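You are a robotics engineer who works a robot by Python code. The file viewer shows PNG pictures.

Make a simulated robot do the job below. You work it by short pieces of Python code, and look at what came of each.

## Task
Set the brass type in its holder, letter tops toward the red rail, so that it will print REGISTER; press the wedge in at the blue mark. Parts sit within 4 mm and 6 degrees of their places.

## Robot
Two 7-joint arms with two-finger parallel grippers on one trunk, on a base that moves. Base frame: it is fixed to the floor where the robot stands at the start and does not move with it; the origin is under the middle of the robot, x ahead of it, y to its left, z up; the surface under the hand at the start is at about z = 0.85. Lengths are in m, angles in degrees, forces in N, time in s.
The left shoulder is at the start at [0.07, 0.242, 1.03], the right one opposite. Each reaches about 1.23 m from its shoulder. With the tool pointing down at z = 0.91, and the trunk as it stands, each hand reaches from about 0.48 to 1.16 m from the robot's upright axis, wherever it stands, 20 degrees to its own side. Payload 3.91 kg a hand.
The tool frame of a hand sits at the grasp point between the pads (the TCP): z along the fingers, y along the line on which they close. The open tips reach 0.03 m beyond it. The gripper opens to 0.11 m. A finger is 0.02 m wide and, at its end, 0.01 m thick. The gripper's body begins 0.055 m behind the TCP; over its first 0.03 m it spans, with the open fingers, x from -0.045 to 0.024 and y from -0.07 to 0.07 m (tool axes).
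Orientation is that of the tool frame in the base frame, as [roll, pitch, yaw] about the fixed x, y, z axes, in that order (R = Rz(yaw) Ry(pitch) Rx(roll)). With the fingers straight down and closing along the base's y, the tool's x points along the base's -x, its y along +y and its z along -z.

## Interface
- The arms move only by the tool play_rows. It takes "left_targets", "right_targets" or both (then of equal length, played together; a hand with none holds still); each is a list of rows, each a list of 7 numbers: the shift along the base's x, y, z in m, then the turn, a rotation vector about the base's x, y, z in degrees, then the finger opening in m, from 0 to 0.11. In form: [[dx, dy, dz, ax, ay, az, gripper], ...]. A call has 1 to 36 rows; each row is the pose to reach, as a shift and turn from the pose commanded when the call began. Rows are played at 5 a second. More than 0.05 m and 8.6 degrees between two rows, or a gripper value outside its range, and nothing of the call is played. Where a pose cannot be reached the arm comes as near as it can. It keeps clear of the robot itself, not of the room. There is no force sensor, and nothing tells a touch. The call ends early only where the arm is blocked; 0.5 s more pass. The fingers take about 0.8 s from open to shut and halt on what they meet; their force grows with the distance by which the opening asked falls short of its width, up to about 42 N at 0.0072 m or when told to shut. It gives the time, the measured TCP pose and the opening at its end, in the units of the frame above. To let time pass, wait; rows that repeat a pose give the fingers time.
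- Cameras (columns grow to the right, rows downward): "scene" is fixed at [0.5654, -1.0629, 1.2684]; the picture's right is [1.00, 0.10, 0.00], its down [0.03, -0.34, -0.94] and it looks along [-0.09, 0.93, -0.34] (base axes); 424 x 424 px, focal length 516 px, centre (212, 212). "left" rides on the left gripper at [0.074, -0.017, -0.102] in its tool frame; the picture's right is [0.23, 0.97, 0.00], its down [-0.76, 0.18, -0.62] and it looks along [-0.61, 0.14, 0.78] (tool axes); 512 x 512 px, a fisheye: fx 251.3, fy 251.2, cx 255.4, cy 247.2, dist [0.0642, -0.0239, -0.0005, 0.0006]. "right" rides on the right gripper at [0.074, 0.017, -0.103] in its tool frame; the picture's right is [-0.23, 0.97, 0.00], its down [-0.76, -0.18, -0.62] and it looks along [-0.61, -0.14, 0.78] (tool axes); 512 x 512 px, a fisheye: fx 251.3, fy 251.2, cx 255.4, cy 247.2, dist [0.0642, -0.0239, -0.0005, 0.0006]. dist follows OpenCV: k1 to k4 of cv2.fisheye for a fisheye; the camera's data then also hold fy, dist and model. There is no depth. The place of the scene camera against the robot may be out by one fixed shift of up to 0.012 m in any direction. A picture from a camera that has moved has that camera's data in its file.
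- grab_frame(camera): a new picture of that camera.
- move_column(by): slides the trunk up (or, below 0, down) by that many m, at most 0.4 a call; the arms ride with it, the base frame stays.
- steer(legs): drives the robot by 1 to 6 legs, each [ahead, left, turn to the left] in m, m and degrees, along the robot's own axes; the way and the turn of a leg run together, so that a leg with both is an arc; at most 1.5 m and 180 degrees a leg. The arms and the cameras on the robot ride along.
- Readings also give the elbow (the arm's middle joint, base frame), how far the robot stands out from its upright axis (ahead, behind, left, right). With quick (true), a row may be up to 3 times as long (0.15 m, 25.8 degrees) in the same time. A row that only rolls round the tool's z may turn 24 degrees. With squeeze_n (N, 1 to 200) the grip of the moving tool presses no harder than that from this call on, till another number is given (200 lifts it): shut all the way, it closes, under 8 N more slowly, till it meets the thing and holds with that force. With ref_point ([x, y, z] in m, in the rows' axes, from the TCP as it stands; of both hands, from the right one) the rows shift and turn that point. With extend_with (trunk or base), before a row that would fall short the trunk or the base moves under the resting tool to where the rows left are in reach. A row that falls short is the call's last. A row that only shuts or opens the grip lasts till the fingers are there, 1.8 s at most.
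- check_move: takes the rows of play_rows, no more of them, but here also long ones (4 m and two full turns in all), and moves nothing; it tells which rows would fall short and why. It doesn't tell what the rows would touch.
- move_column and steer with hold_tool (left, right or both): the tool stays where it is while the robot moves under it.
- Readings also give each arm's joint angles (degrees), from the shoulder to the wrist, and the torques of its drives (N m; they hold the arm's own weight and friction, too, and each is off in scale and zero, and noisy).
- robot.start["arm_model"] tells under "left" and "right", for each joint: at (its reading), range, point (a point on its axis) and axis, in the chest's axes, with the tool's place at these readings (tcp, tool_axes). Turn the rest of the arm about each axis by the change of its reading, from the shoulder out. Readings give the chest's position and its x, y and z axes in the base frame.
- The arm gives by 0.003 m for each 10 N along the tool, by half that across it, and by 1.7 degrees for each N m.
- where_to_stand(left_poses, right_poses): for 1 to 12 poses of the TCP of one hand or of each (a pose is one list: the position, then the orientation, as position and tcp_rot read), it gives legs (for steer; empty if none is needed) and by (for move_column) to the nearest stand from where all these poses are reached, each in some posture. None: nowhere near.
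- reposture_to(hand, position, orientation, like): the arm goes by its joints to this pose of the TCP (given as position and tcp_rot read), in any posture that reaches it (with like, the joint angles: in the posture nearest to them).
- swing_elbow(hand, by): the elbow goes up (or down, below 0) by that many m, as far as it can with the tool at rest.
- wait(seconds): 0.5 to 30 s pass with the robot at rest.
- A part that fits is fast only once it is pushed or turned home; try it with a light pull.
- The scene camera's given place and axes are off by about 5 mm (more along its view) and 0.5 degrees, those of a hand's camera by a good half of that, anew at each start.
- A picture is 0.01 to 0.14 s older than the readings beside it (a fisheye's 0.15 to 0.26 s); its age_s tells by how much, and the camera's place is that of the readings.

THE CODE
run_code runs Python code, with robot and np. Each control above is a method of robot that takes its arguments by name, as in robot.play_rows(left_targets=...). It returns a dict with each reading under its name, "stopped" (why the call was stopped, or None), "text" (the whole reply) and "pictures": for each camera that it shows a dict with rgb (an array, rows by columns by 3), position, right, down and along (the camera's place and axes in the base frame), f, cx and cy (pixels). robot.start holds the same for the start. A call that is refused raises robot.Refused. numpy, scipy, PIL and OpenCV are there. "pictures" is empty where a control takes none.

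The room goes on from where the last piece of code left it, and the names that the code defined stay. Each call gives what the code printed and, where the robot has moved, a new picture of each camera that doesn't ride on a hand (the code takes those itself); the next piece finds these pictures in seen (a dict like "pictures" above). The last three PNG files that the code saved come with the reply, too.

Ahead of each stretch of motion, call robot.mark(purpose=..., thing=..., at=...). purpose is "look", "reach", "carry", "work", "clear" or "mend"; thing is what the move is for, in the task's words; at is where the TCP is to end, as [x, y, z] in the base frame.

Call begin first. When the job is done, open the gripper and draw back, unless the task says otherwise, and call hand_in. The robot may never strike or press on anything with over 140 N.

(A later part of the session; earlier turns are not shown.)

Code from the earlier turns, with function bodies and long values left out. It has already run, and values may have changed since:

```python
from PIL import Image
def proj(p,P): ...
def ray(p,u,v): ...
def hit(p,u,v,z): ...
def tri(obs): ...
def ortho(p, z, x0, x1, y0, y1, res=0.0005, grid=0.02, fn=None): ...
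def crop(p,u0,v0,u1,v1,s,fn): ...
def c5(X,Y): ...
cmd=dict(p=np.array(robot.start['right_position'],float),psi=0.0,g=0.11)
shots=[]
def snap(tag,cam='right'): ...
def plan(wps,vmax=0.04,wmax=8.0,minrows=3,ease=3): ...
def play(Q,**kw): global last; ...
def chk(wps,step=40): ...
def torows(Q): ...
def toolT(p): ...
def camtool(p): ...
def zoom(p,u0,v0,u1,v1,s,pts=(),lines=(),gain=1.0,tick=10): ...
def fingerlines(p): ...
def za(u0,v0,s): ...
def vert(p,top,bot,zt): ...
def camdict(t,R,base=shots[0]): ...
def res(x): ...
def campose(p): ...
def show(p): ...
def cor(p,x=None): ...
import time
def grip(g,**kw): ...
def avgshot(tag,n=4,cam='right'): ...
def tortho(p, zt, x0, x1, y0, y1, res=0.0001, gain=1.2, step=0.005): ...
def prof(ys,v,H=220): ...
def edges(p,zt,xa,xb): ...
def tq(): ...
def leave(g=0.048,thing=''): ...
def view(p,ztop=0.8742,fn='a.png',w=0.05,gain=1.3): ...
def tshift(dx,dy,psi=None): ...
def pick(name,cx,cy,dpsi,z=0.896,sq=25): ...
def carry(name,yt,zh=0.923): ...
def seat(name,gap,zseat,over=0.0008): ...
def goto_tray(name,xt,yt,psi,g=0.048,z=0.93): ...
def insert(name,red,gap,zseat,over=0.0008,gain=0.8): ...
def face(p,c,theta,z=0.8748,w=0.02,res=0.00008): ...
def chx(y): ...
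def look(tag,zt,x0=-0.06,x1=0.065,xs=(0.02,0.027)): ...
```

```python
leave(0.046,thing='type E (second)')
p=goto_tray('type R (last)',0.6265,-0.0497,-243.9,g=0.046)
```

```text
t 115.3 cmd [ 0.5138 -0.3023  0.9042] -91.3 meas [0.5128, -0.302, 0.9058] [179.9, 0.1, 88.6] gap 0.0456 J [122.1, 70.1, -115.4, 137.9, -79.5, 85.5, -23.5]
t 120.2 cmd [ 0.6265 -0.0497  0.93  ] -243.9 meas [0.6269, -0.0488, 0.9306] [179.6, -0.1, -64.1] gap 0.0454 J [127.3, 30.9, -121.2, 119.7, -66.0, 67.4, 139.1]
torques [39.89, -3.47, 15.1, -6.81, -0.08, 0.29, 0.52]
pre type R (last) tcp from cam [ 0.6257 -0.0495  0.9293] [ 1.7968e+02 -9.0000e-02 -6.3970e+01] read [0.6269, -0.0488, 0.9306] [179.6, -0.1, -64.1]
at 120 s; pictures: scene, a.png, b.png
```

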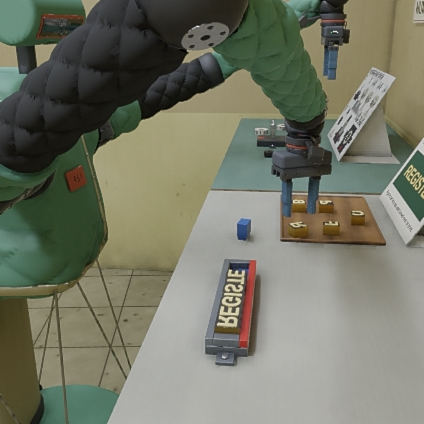

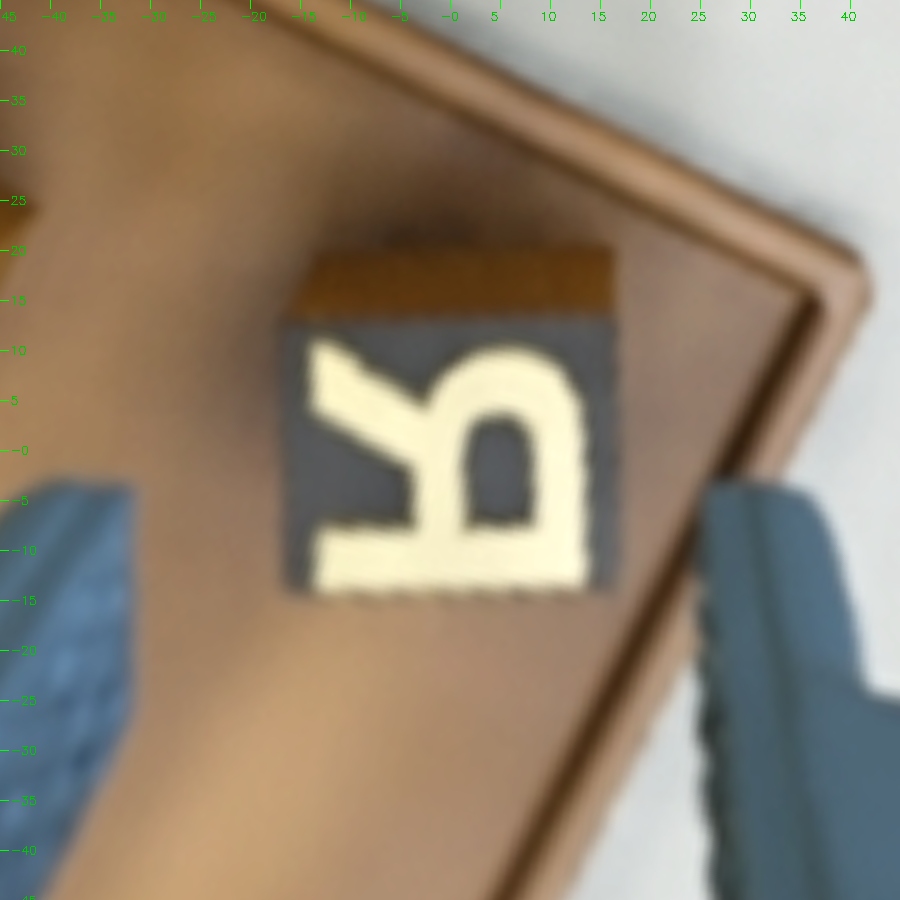

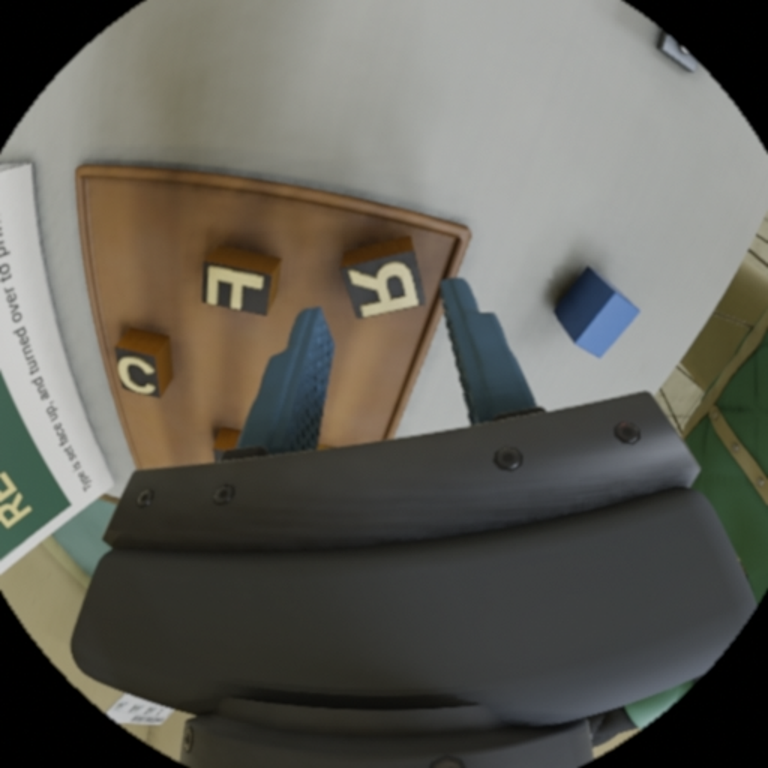

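```python
PW=p
p=pick('type R (last)',-0.0005,0.0001,0.5)
GW=p
Image.fromarray(np.hstack([zoom(PW,360,165,440,250,8,gain=1.3),zoom(GW,385,190,465,275,8,gain=1.3)])).save('b.png')
```

```text
t 121.5 cmd [ 0.6266 -0.0491  0.896 ] -243.4 meas [0.6265, -0.0468, 0.8962] [-180.0, -0.3, -63.4] gap 0.0454 J [125.5, 30.0, -123.1, 120.4, -69.2, 64.5, 140.3]
t 122.5 cmd [ 0.6266 -0.0491  0.896 ] -243.4 meas [0.6266, -0.0471, 0.8962] [179.8, -0.2, -63.3] gap 0.0334 J [125.4, 30.0, -123.0, 120.3, -69.0, 64.7, 140.1]
grip type R (last) tcp from cam [ 0.6255 -0.0467  0.8965] [ 1.7987e+02 -1.7000e-01 -6.3290e+01] read [0.6266, -0.0471, 0.8962] [179.8, -0.2, -63.3]
at 123 s; pictures: scene, a.png, b.png
```

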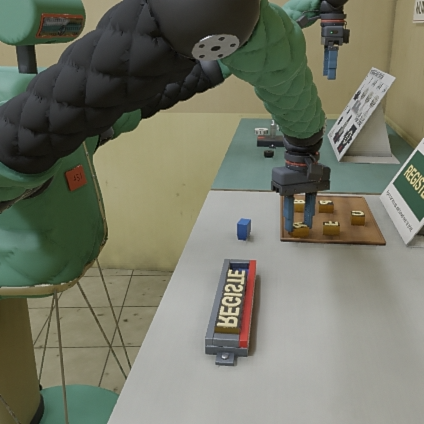

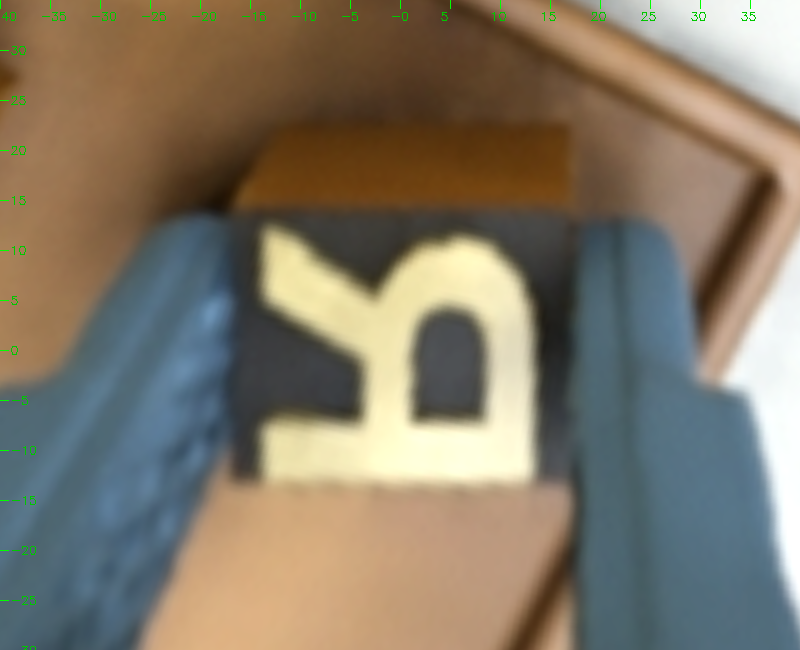

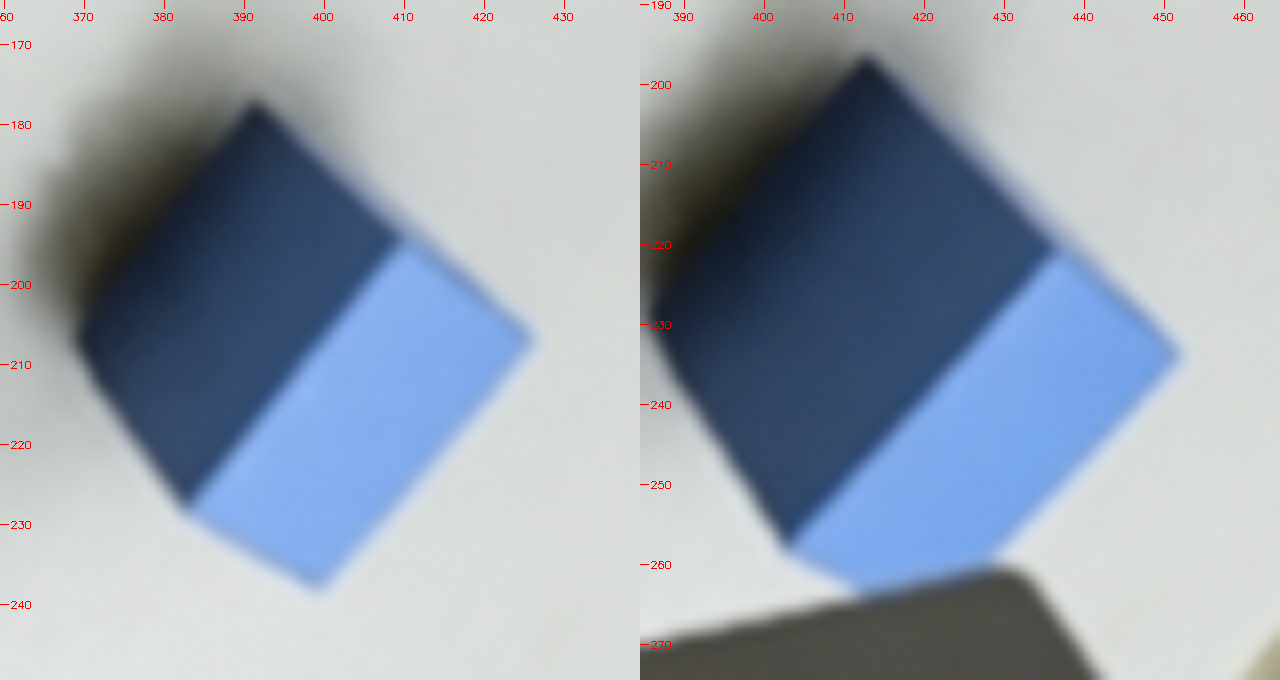

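```python
p=carry('type R (last)',-0.2719,0.9228)
```

```text
t 128.1 cmd [ 0.5145 -0.2719  0.9228] -91.3 meas [0.5144, -0.2708, 0.923] [-179.7, 0.0, 88.5] gap 0.0337 J [121.4, 66.0, -112.0, 137.7, -76.7, 85.6, -19.7]
torques [27.61, -14.14, 15.71, -4.93, -0.29, 0.42, 0.4]
type R (last) hover tcp from cam [ 0.5146 -0.2701  0.9231] [-1.7975e+02 -7.0000e-02  8.8620e+01] read [0.5144, -0.2708, 0.923] [-179.7, 0.0, 88.5]
rail edges [[-17.77, 17.9], [-17.69, 17.89]] width 35.63 -> zt true 0.0489
at 128 s; pictures: scene, a.png, c.png
```

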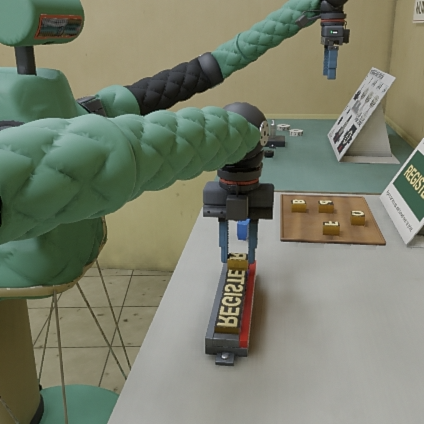

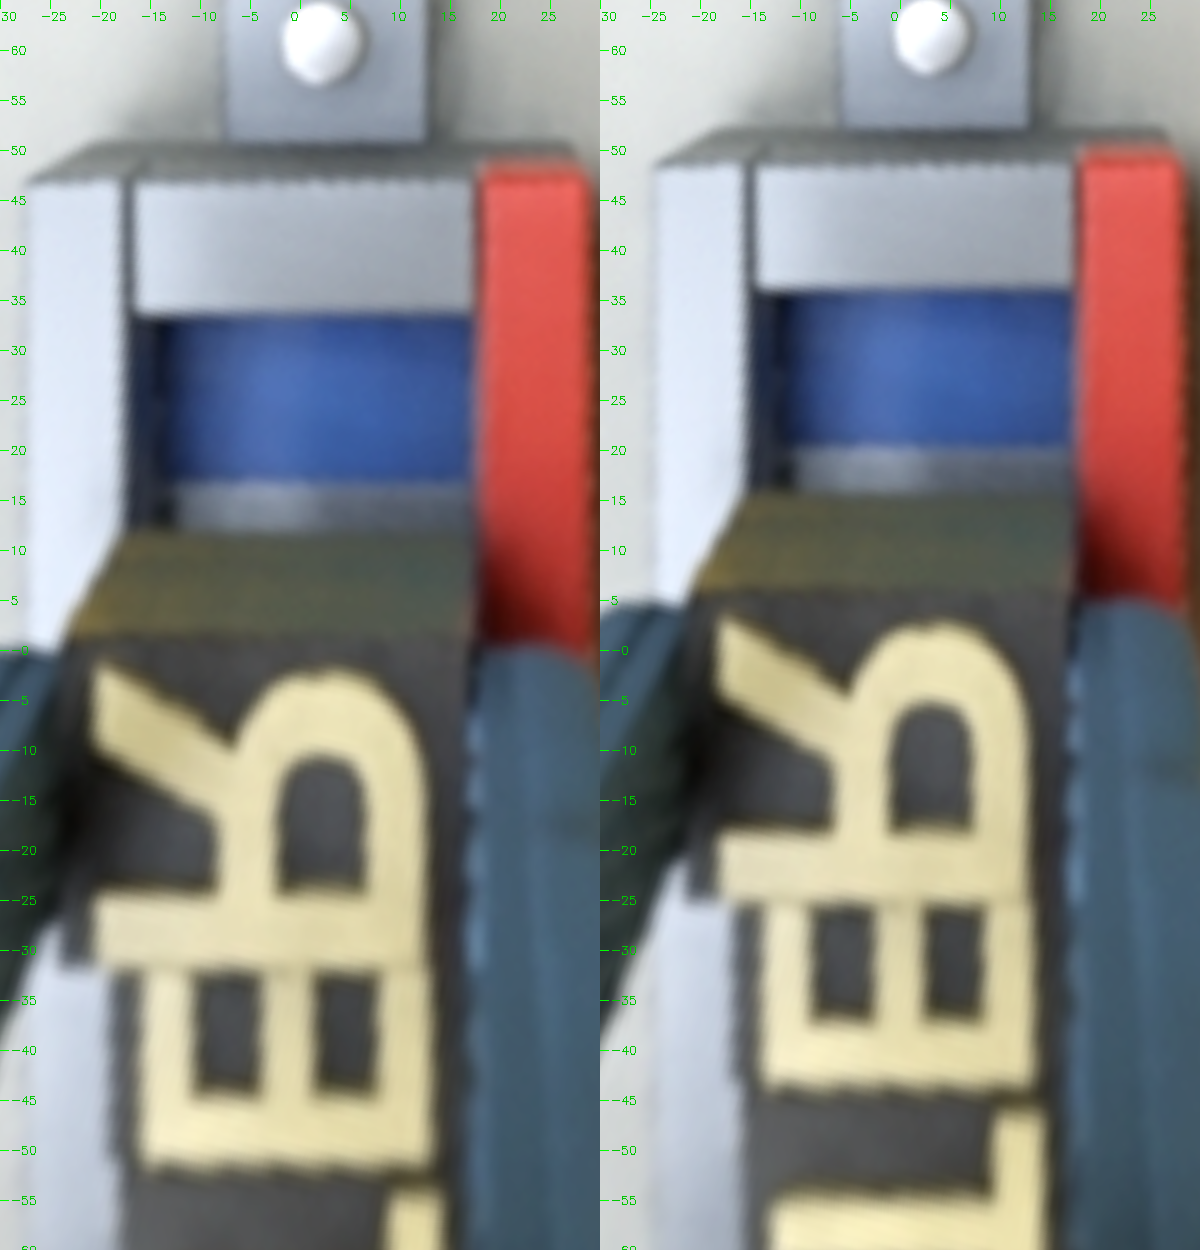

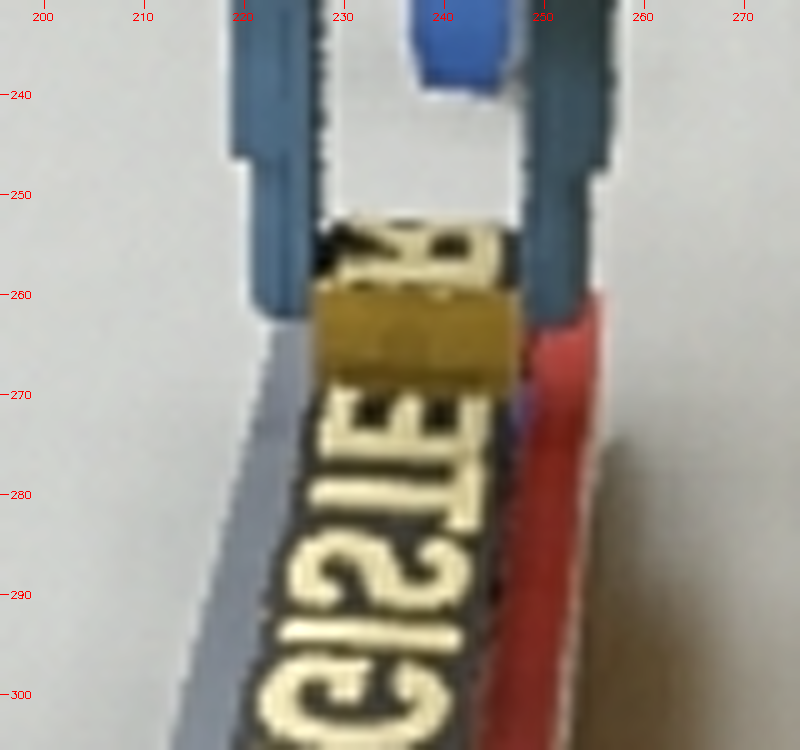

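```python
p=insert('type R (last)',17.9,0.0051,0.9060,over=0.0005)
q=cor(PW)
for z in (0.884,0.885,0.886):
    C=np.array([hit(q,u,v,z) for u,v in [(410,193.7),(426.5,207),(399.5,238.5),(382.7,228.3)]])
    print(z,np.round(C.mean(0),4),[(round(np.linalg.norm(C[(i+1)%4]-C[i]),4),round(np.degrees(np.arctan2(*(C[(i+1)%4]-C[i])[[1,0]])),1)) for i in range(4)])
print(hit(q,391.3,176.7,.85),hit(q,369,207,.85))
```

```text
t 129.2 cmd [ 0.5143 -0.2719  0.9135] -91.3 meas [0.514, -0.2707, 0.9156] [-179.9, 0.0, 88.6] gap 0.0336 J [120.6, 66.1, -112.3, 138.0, -77.8, 85.1, -19.5]
torques [26.42, -13.46, 14.37, -3.81, -0.22, 0.16, 0.47]
dT [-1.19  0.68 -1.34  1.12  0.07 -0.26  0.07]
t 130.4 cmd [ 0.5142 -0.2775  0.9048] -91.3 meas [0.5136, -0.2765, 0.9067] [179.8, 0.0, 88.7] gap 0.0334 J [119.9, 67.1, -112.6, 138.2, -79.1, 84.9, -20.2]
torques [25.21, -12.24, 13.46, -2.76, 0.25, 1.07, 0.49]
type R (last) seated tcp from cam [ 0.5137 -0.2775  0.9062] [1.7996e+02 2.0000e-02 8.8710e+01] read [0.5136, -0.2765, 0.9067] [179.8, 0.0, 88.7]
rail edges [[-17.71, 17.88], [-17.59, 17.9]] width 35.54 -> zt true 0.0317
0.884 [ 0.5136 -0.0616  0.884 ] [(np.float64(0.0216), np.float64(165.8)), (np.float64(0.0329), np.float64(77.0)), (np.float64(0.0209), np.float64(-14.0)), (np.float64(0.033), np.float64(-101.7))]
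0.885 [ 0.5145 -0.062   0.885 ] [(np.float64(0.0215), np.float64(165.8)), (np.float64(0.0327), np.float64(77.0)), (np.float64(0.0207), np.float64(-14.0)), (np.float64(0.0328), np.float64(-101.7))]
0.886 [ 0.5154 -0.0625  0.886 ] [(np.float64(0.0213), np.float64(165.8)), (np.float64(0.0325), np.float64(77.0)), (np.float64(0.0206), np.float64(-14.0)), (np.float64(0.0326), np.float64(-101.7))]
[ 0.51820811 -0.07920768  0.85      ] [ 0.52488323 -0.04757095  0.85      ]
at 130 s; pictures: scene, a.png, c.png
```

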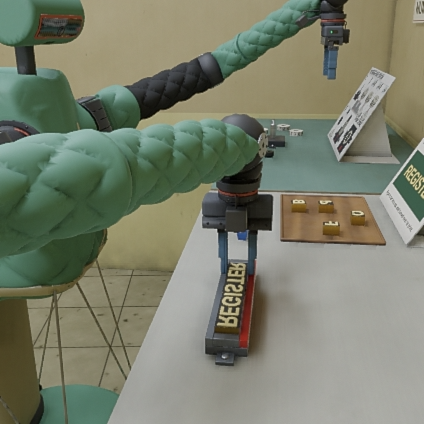

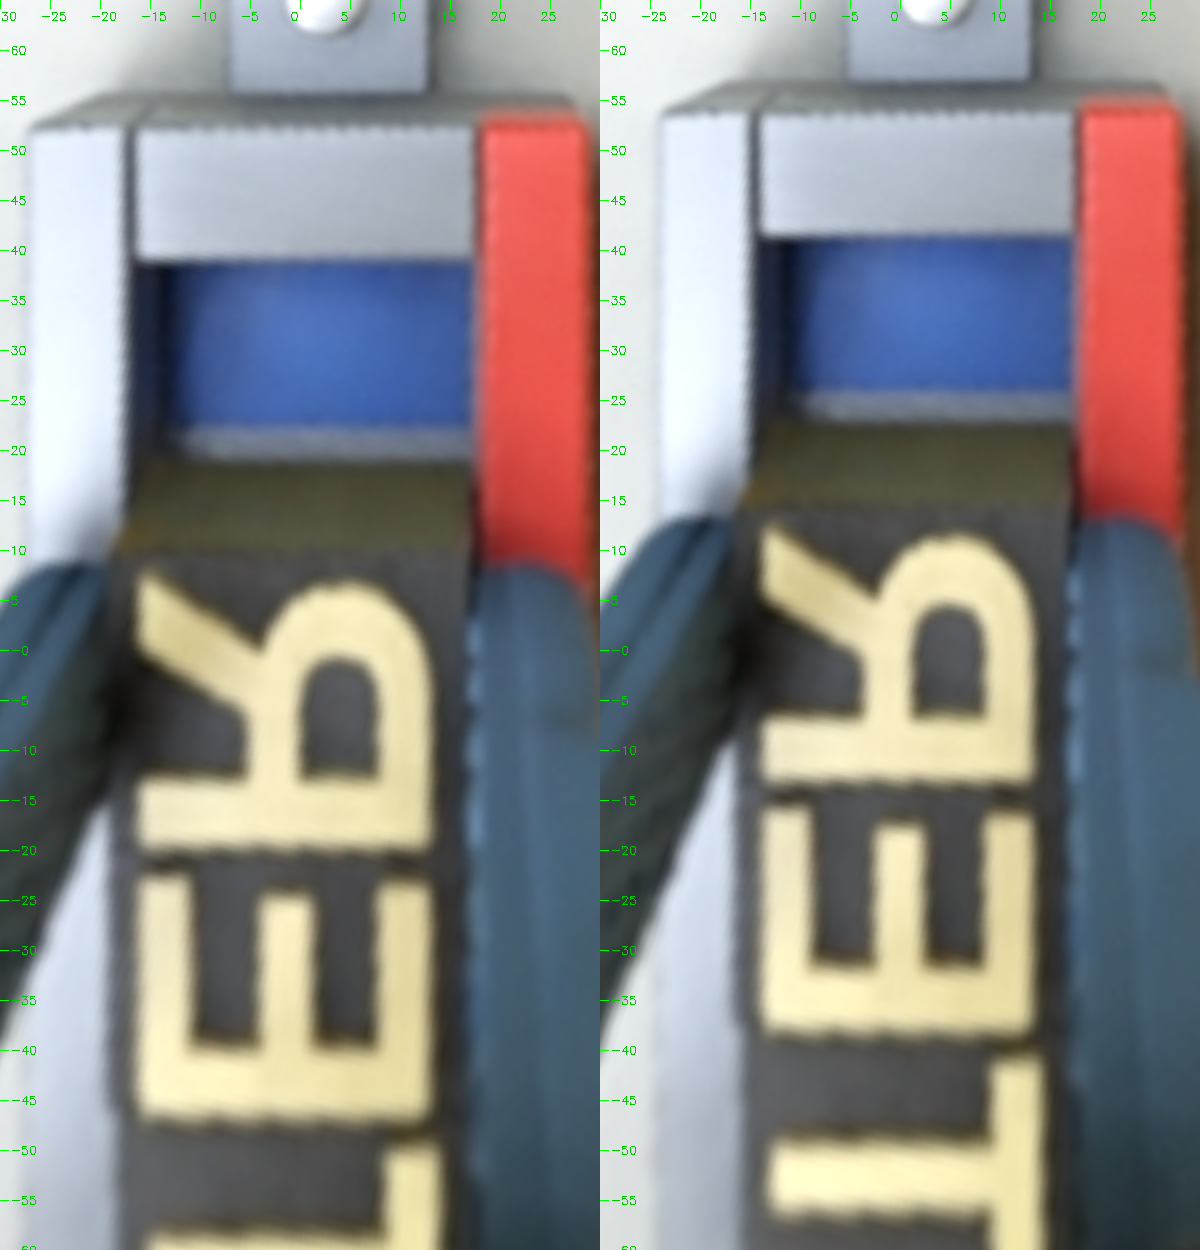

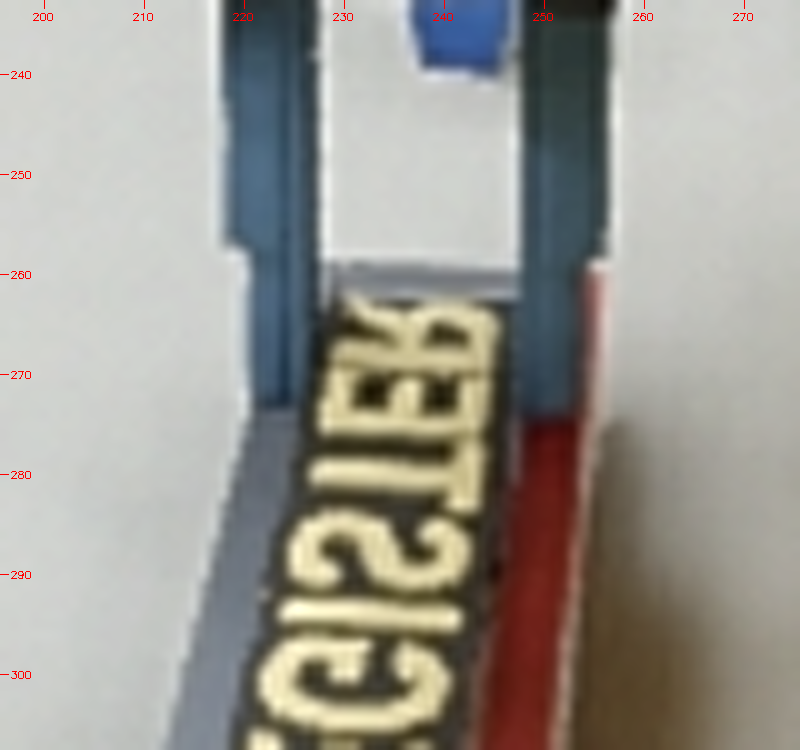

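```python
x,y,z=cmd['p']
play([[x,y+0.001,z+0.0008,-91.3,0],[x,y+0.0018,z+0.0008,-91.3,0]]);tq();time.sleep(0.3)
p=look('R last eased',0.032)
```

```text
t 131.2 cmd [ 0.5142 -0.2757  0.9056] -91.3 meas [0.5139, -0.2758, 0.908] [179.9, 0.1, 88.6] gap 0.0334 J [119.9, 66.8, -112.5, 138.1, -78.9, 85.0, -20.0]
torques [27.48, -12.04, 14.4, -3.16, 0.22, 0.23, 0.66]
R last eased tcp from cam [ 0.5141 -0.2761  0.9064] [-1.7994e+02  7.0000e-02  8.8620e+01] read [0.5139, -0.2758, 0.908] [179.9, 0.1, 88.6]
rail edges [[-17.68, 17.91], [-17.58, 17.99]] width 35.58 -> zt true 0.0315
at 131 s; pictures: scene, a.png, c.png
```

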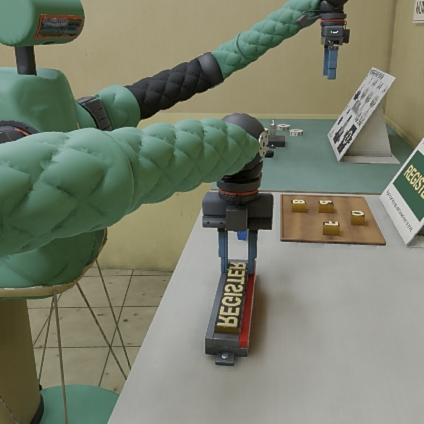

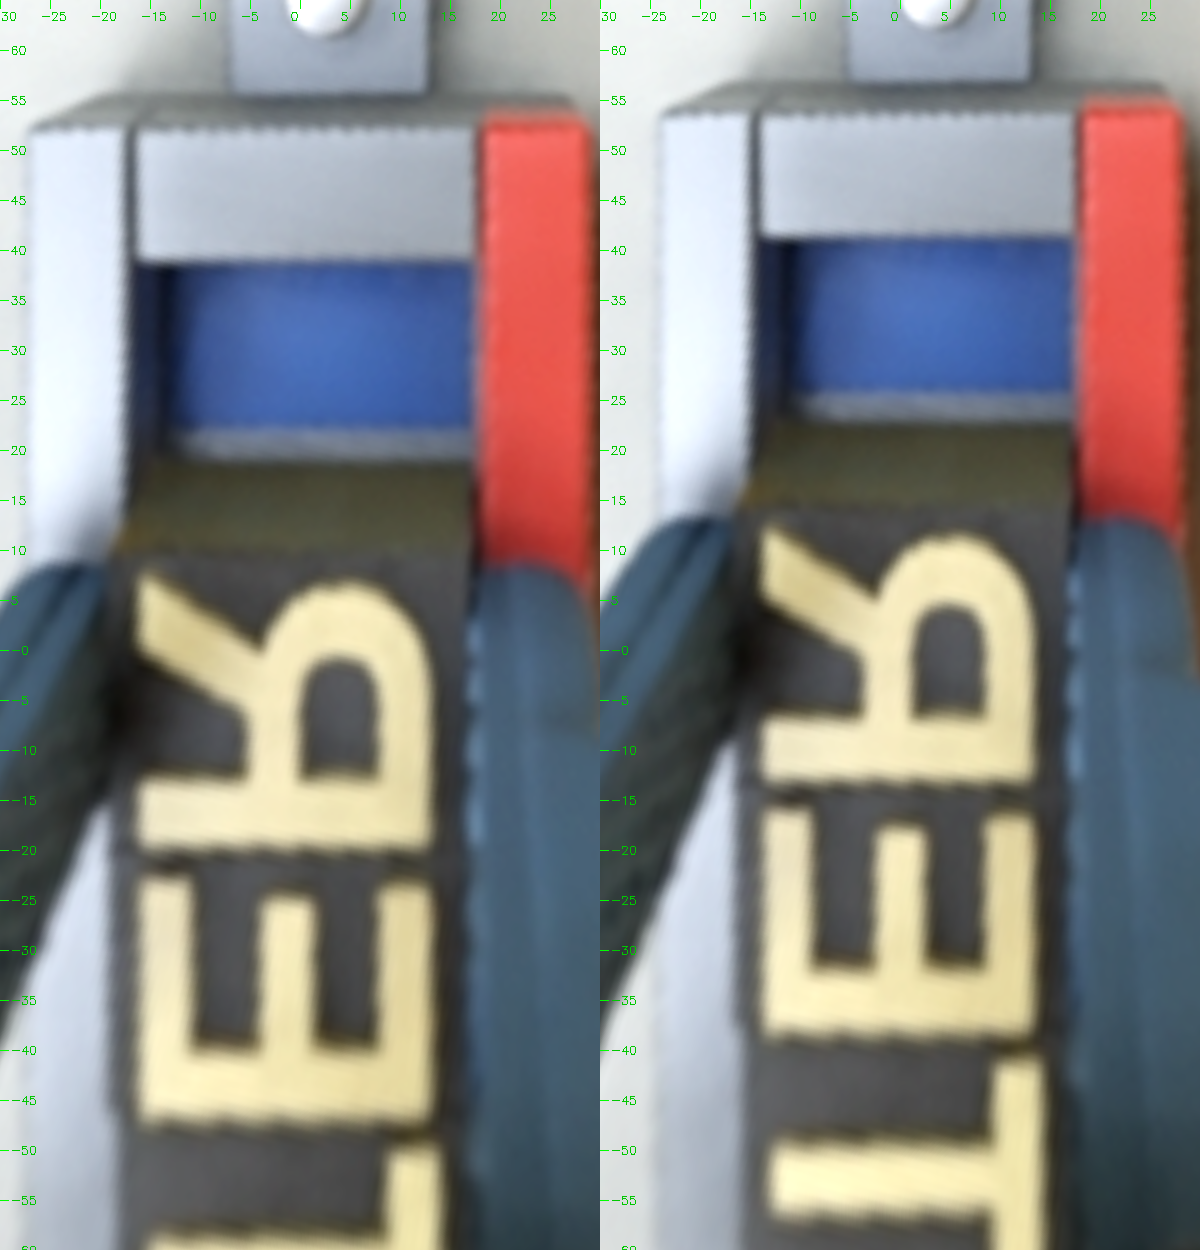

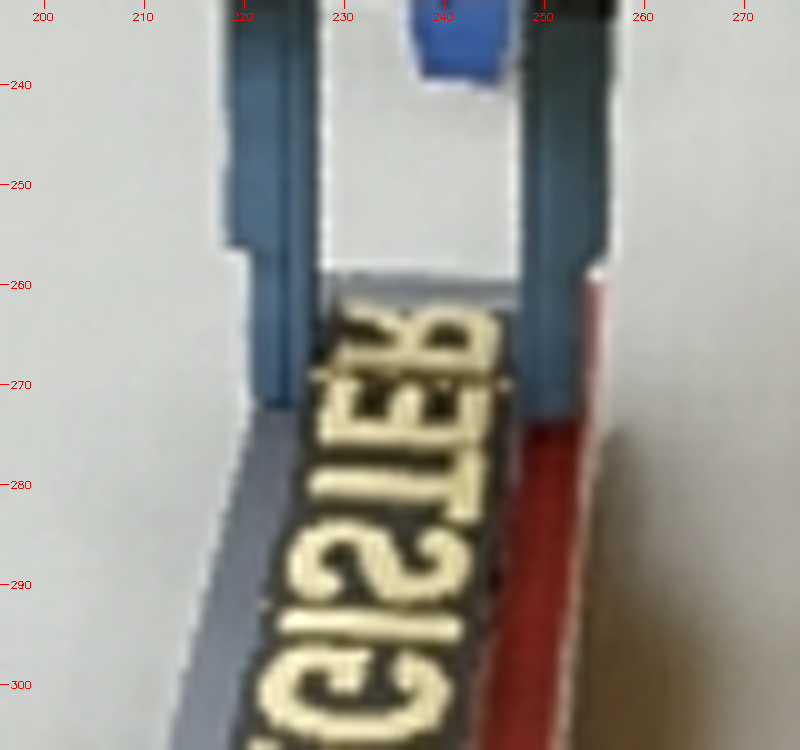

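```python
def xprof(p,zt,x0,x1,ya=-0.005,yb=0.012):
    im,raw,xs,ys=tortho(p,zt,x0,x1,ya,yb,0.0001,1.0)
    return xs[::-1],raw.mean(1)[::-1]
SH={s['tag']:s for s in shots}
pa=SH['type R (last) seated'];pb=avgshot('again',6);print(pb['age_s'],p['age_s'])
ims=[prof(*xprof(s,0.0317,-0.025,0.06)) for s in (pa,p,pb)]
Image.fromarray(np.vstack(ims)).save('a.png')
```

```text
0.195 0.195
at 131 s; pictures: a.png
```

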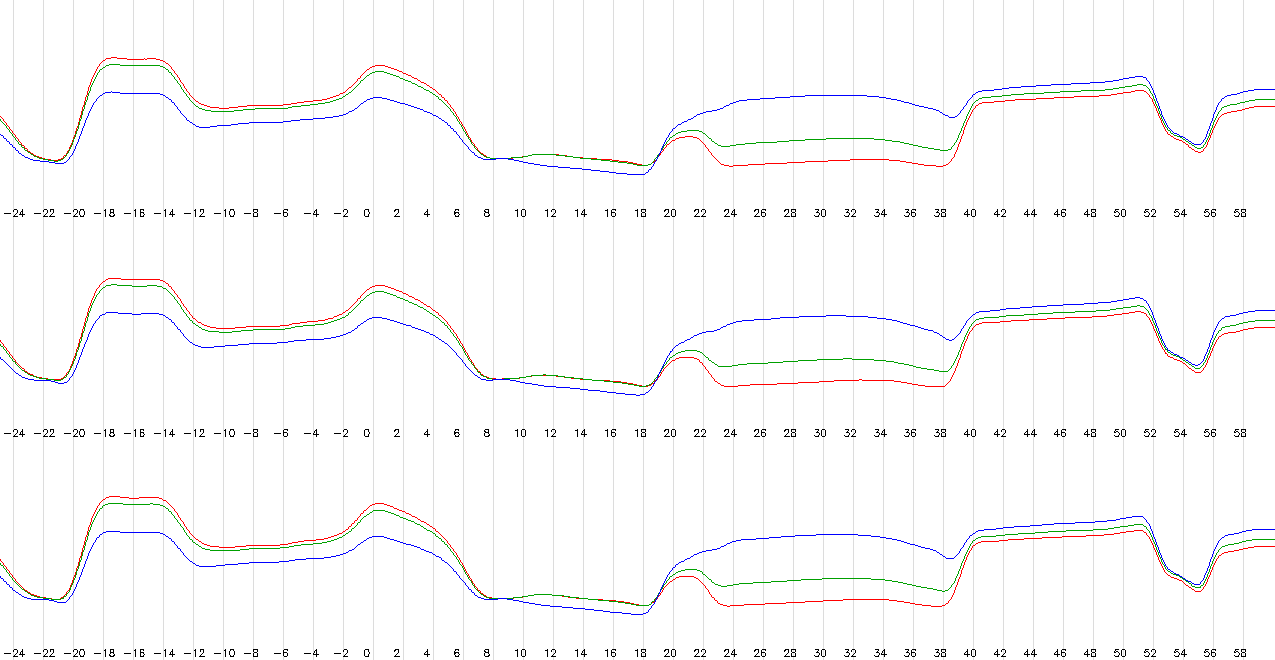

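```python
leave(0.046,thing='type R (last)')
p=look('R last free',0.0315)
Image.fromarray(prof(*xprof(p,0.0315,-0.025,0.06))).save('b.png')
```

```text
t 132.5 cmd [ 0.5142 -0.2757  0.9056] -91.3 meas [0.513, -0.2751, 0.9079] [-180.0, 0.1, 88.6] gap 0.0454 J [119.8, 66.7, -112.5, 138.2, -78.9, 85.0, -19.9]
R last free tcp from cam [ 0.5139 -0.2752  0.9072] [-1.7991e+02  1.5000e-01  8.8570e+01] read [0.513, -0.2751, 0.9079] [-180.0, 0.1, 88.6]
rail edges [[-17.19, 18.0], [-17.19, 18.08]] width 35.23 -> zt true 0.0323
at 132 s; pictures: scene, a.png, c.png, b.png
```

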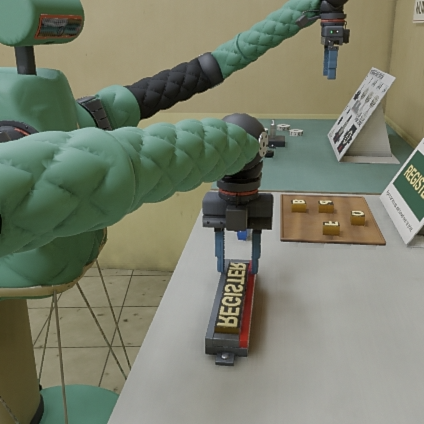

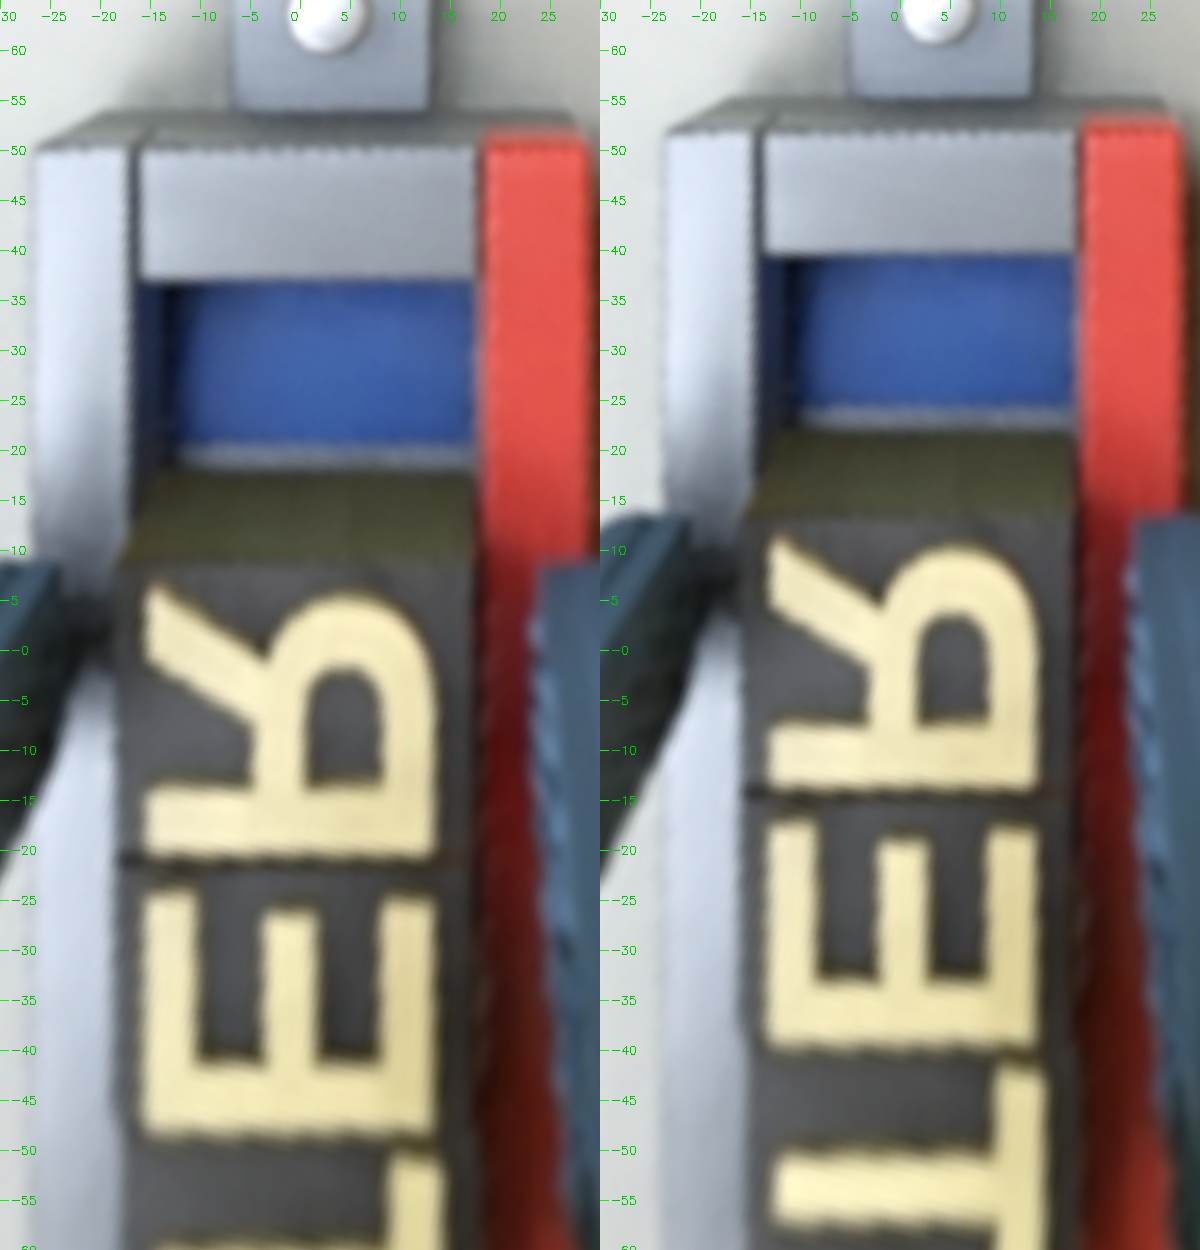

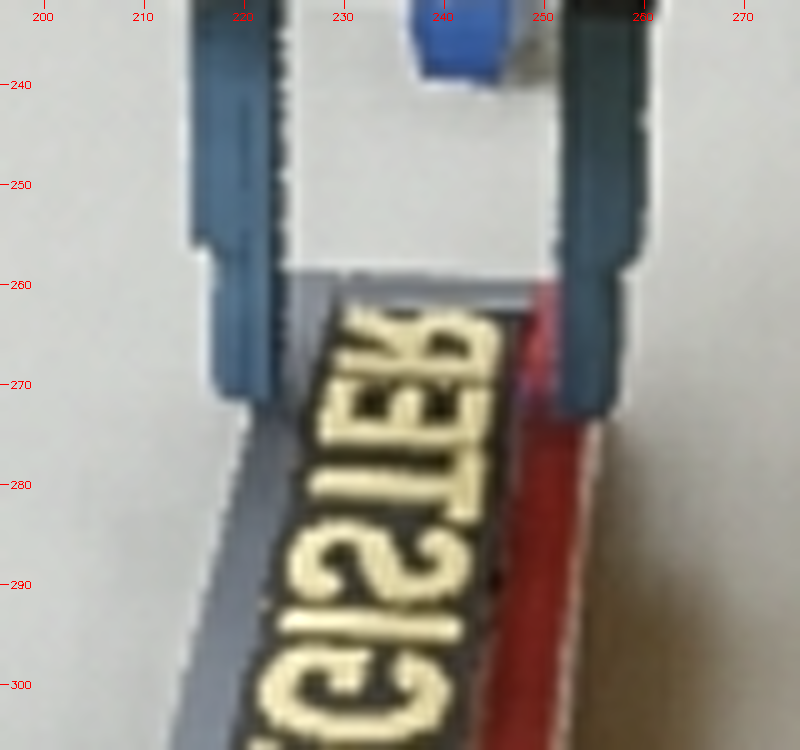

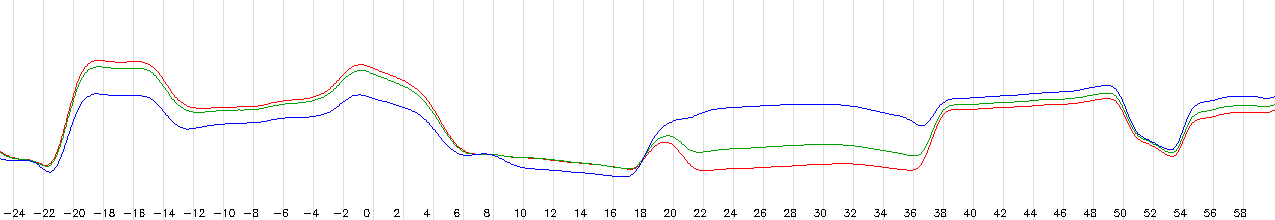

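```python
x,y,z=cmd['p']
robot.mark(purpose='reach',thing='wedge',at=[0.5145,-0.062,0.902])
play(plan([(x,y,0.930,-91.3,.046),(x,y+0.03,0.952,-81,.046),(0.5145,-0.08,0.953,-17,.048),(0.5145,-0.062,0.938,-12.5,.048)]));tq()
time.sleep(0.4)
p=avgshot('pre wedge');show(p);view(p,0.885,w=0.04)
Image.fromarray(p['rgb']).resize((768,768),Image.BICUBIC).save('b.png')
```

```text
t 135.6 cmd [ 0.5145 -0.062   0.938 ] -12.5 meas [0.5127, -0.0587, 0.937] [-179.9, -0.2, 167.6] gap 0.0478 J [114.2, 39.1, -101.2, 133.2, -73.6, 80.7, -76.6]
torques [36.69, -3.97, 14.11, -6.89, 0.13, 0.3, 0.53]
pre wedge tcp from cam [ 0.5152 -0.0583  0.9351] [-1.7988e+02 -1.1000e-01  1.6757e+02] read [0.5127, -0.0587, 0.937] [-179.9, -0.2, 167.6]
at 136 s; pictures: scene, a.png, b.png
```

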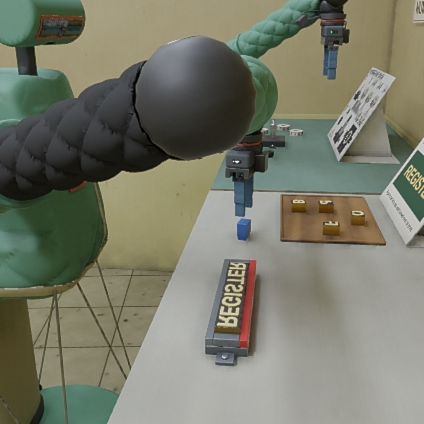

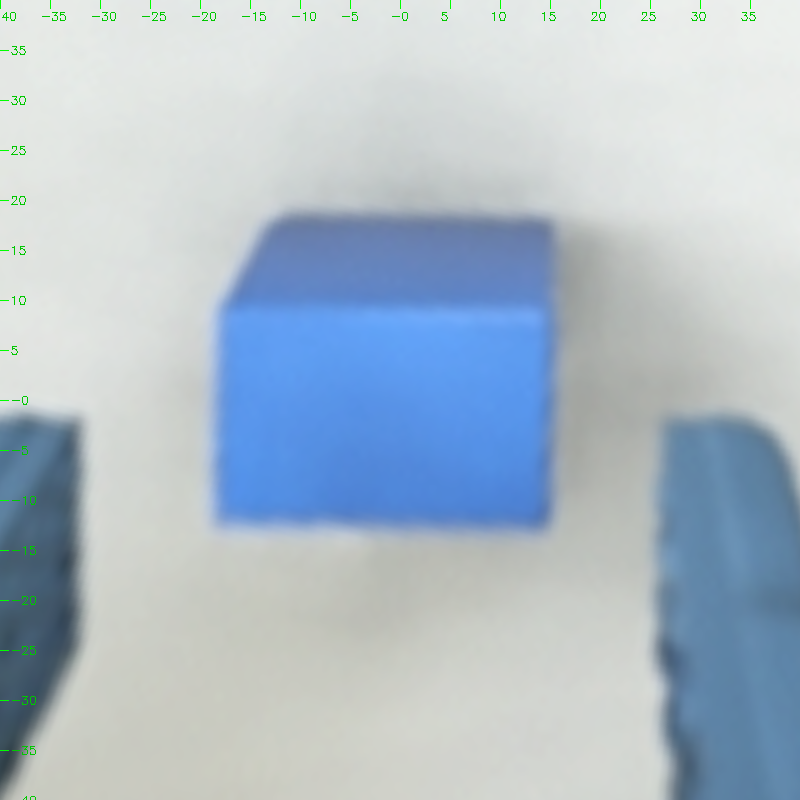

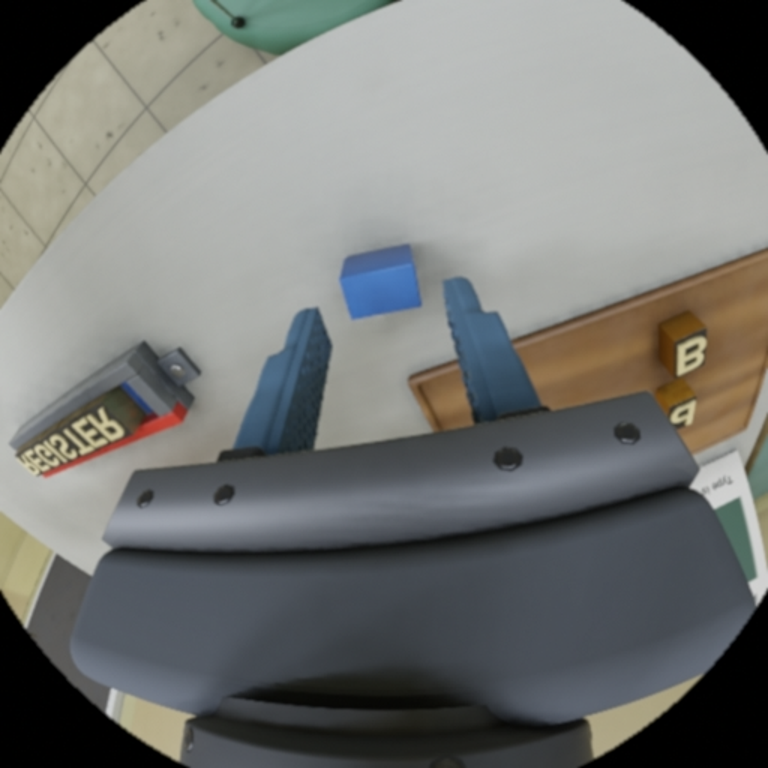

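```python
p=pick('wedge',-0.0004,-0.0005,-0.8,z=0.902,sq=42)
Image.fromarray(tortho(p,0.017,-0.03,0.035,-0.04,0.04,0.0001,1.2)[0]).save('a.png')
S2=robot.grab_frame(camera='scene')['pictures']['scene']
Image.fromarray(zoom(S2,220,195,270,250,14,gain=1.2)).save('c.png')
```

```text
t 137.2 cmd [ 0.5147 -0.063   0.902 ] -13.3 meas [0.5141, -0.0617, 0.9012] [-179.7, -0.3, 167.0] gap 0.0478 J [111.8, 39.1, -103.6, 134.1, -77.7, 78.8, -75.2]
t 138.3 cmd [ 0.5147 -0.063   0.902 ] -13.3 meas [0.5147, -0.0621, 0.9009] [-179.7, -0.1, 166.6] gap 0.0323 J [111.8, 39.1, -103.6, 134.1, -77.8, 79.0, -74.8]
grip wedge tcp from cam [ 0.5148 -0.0629  0.9003] [-1.7969e+02 -1.2000e-01  1.6658e+02] read [0.5147, -0.0621, 0.9009] [-179.7, -0.1, 166.6]
at 138 s; pictures: scene, a.png, c.png
```

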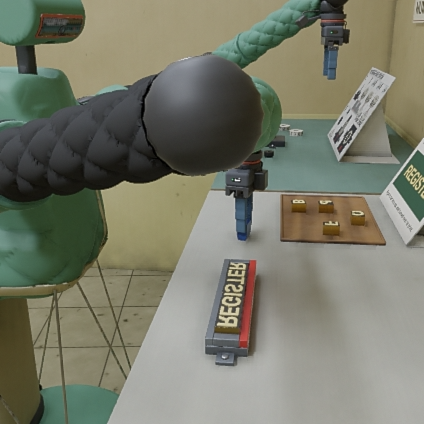

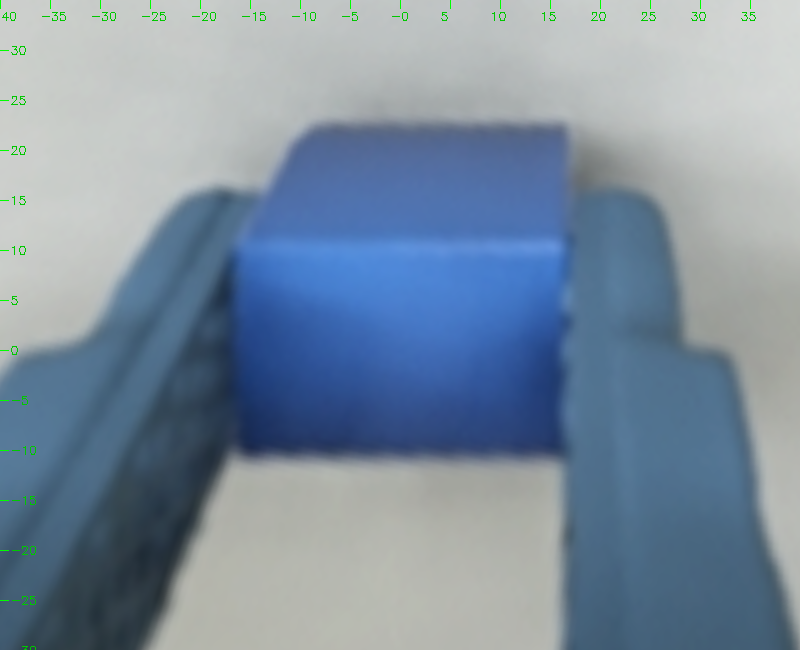

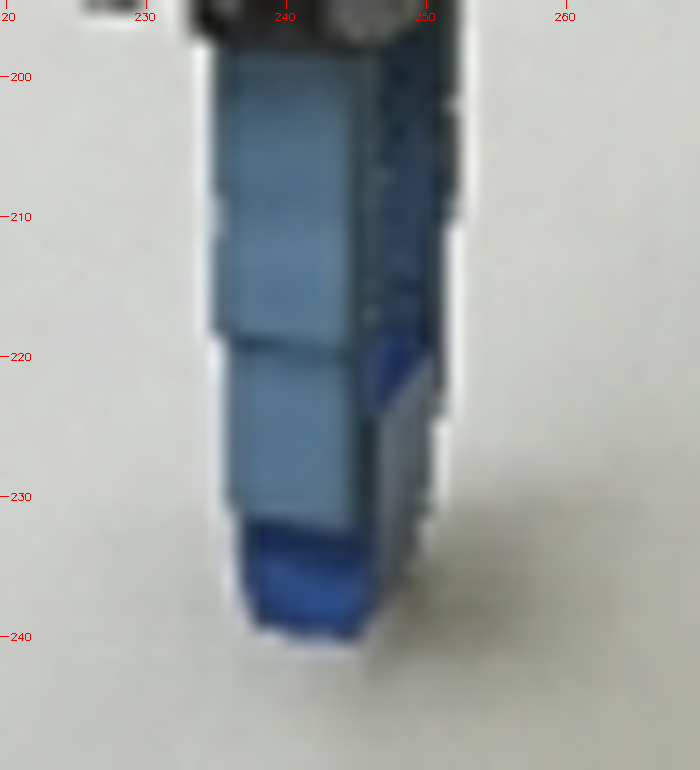

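```python
x,y,z=cmd['p'];yt=-0.2505;xt=chx(yt)
robot.mark(purpose='carry',thing='wedge',at=[xt,yt,0.913])
Q=plan([(x,y,0.93,-13.3,0),(x,y-0.03,0.956,-25,0),(xt,yt+0.015,0.959,-87,0),(xt,yt,0.950,-91.3,0)],ease=2.5)
Q=np.vstack([Q,[[xt,yt,0.944,-91.3,0],[xt,yt,0.940,-91.3,0],[xt,yt,0.938,-91.3,0]]])
play(Q);tq();time.sleep(0.4)
p=look('wedge hover',0.0645,xs=(0.0135,0.016))
```

```text
t 142.0 cmd [ 0.515  -0.2505  0.938 ] -91.3 meas [0.5143, -0.2497, 0.9392] [-180.0, 0.2, 88.6] gap 0.0323 J [121.9, 63.0, -111.1, 137.5, -75.2, 85.2, -17.4]
torques [27.4, -13.46, 14.43, -6.04, 0.1, 0.22, 0.35]
wedge hover tcp from cam [ 0.5161 -0.2491  0.9381] [-179.86    0.29   88.63] read [0.5143, -0.2497, 0.9392] [-180.0, 0.2, 88.6]
rail edges [[-18.73, 17.22], [-18.75, 17.21]] width 35.95 -> zt true 0.0622
at 142 s; pictures: scene, a.png, c.png
```

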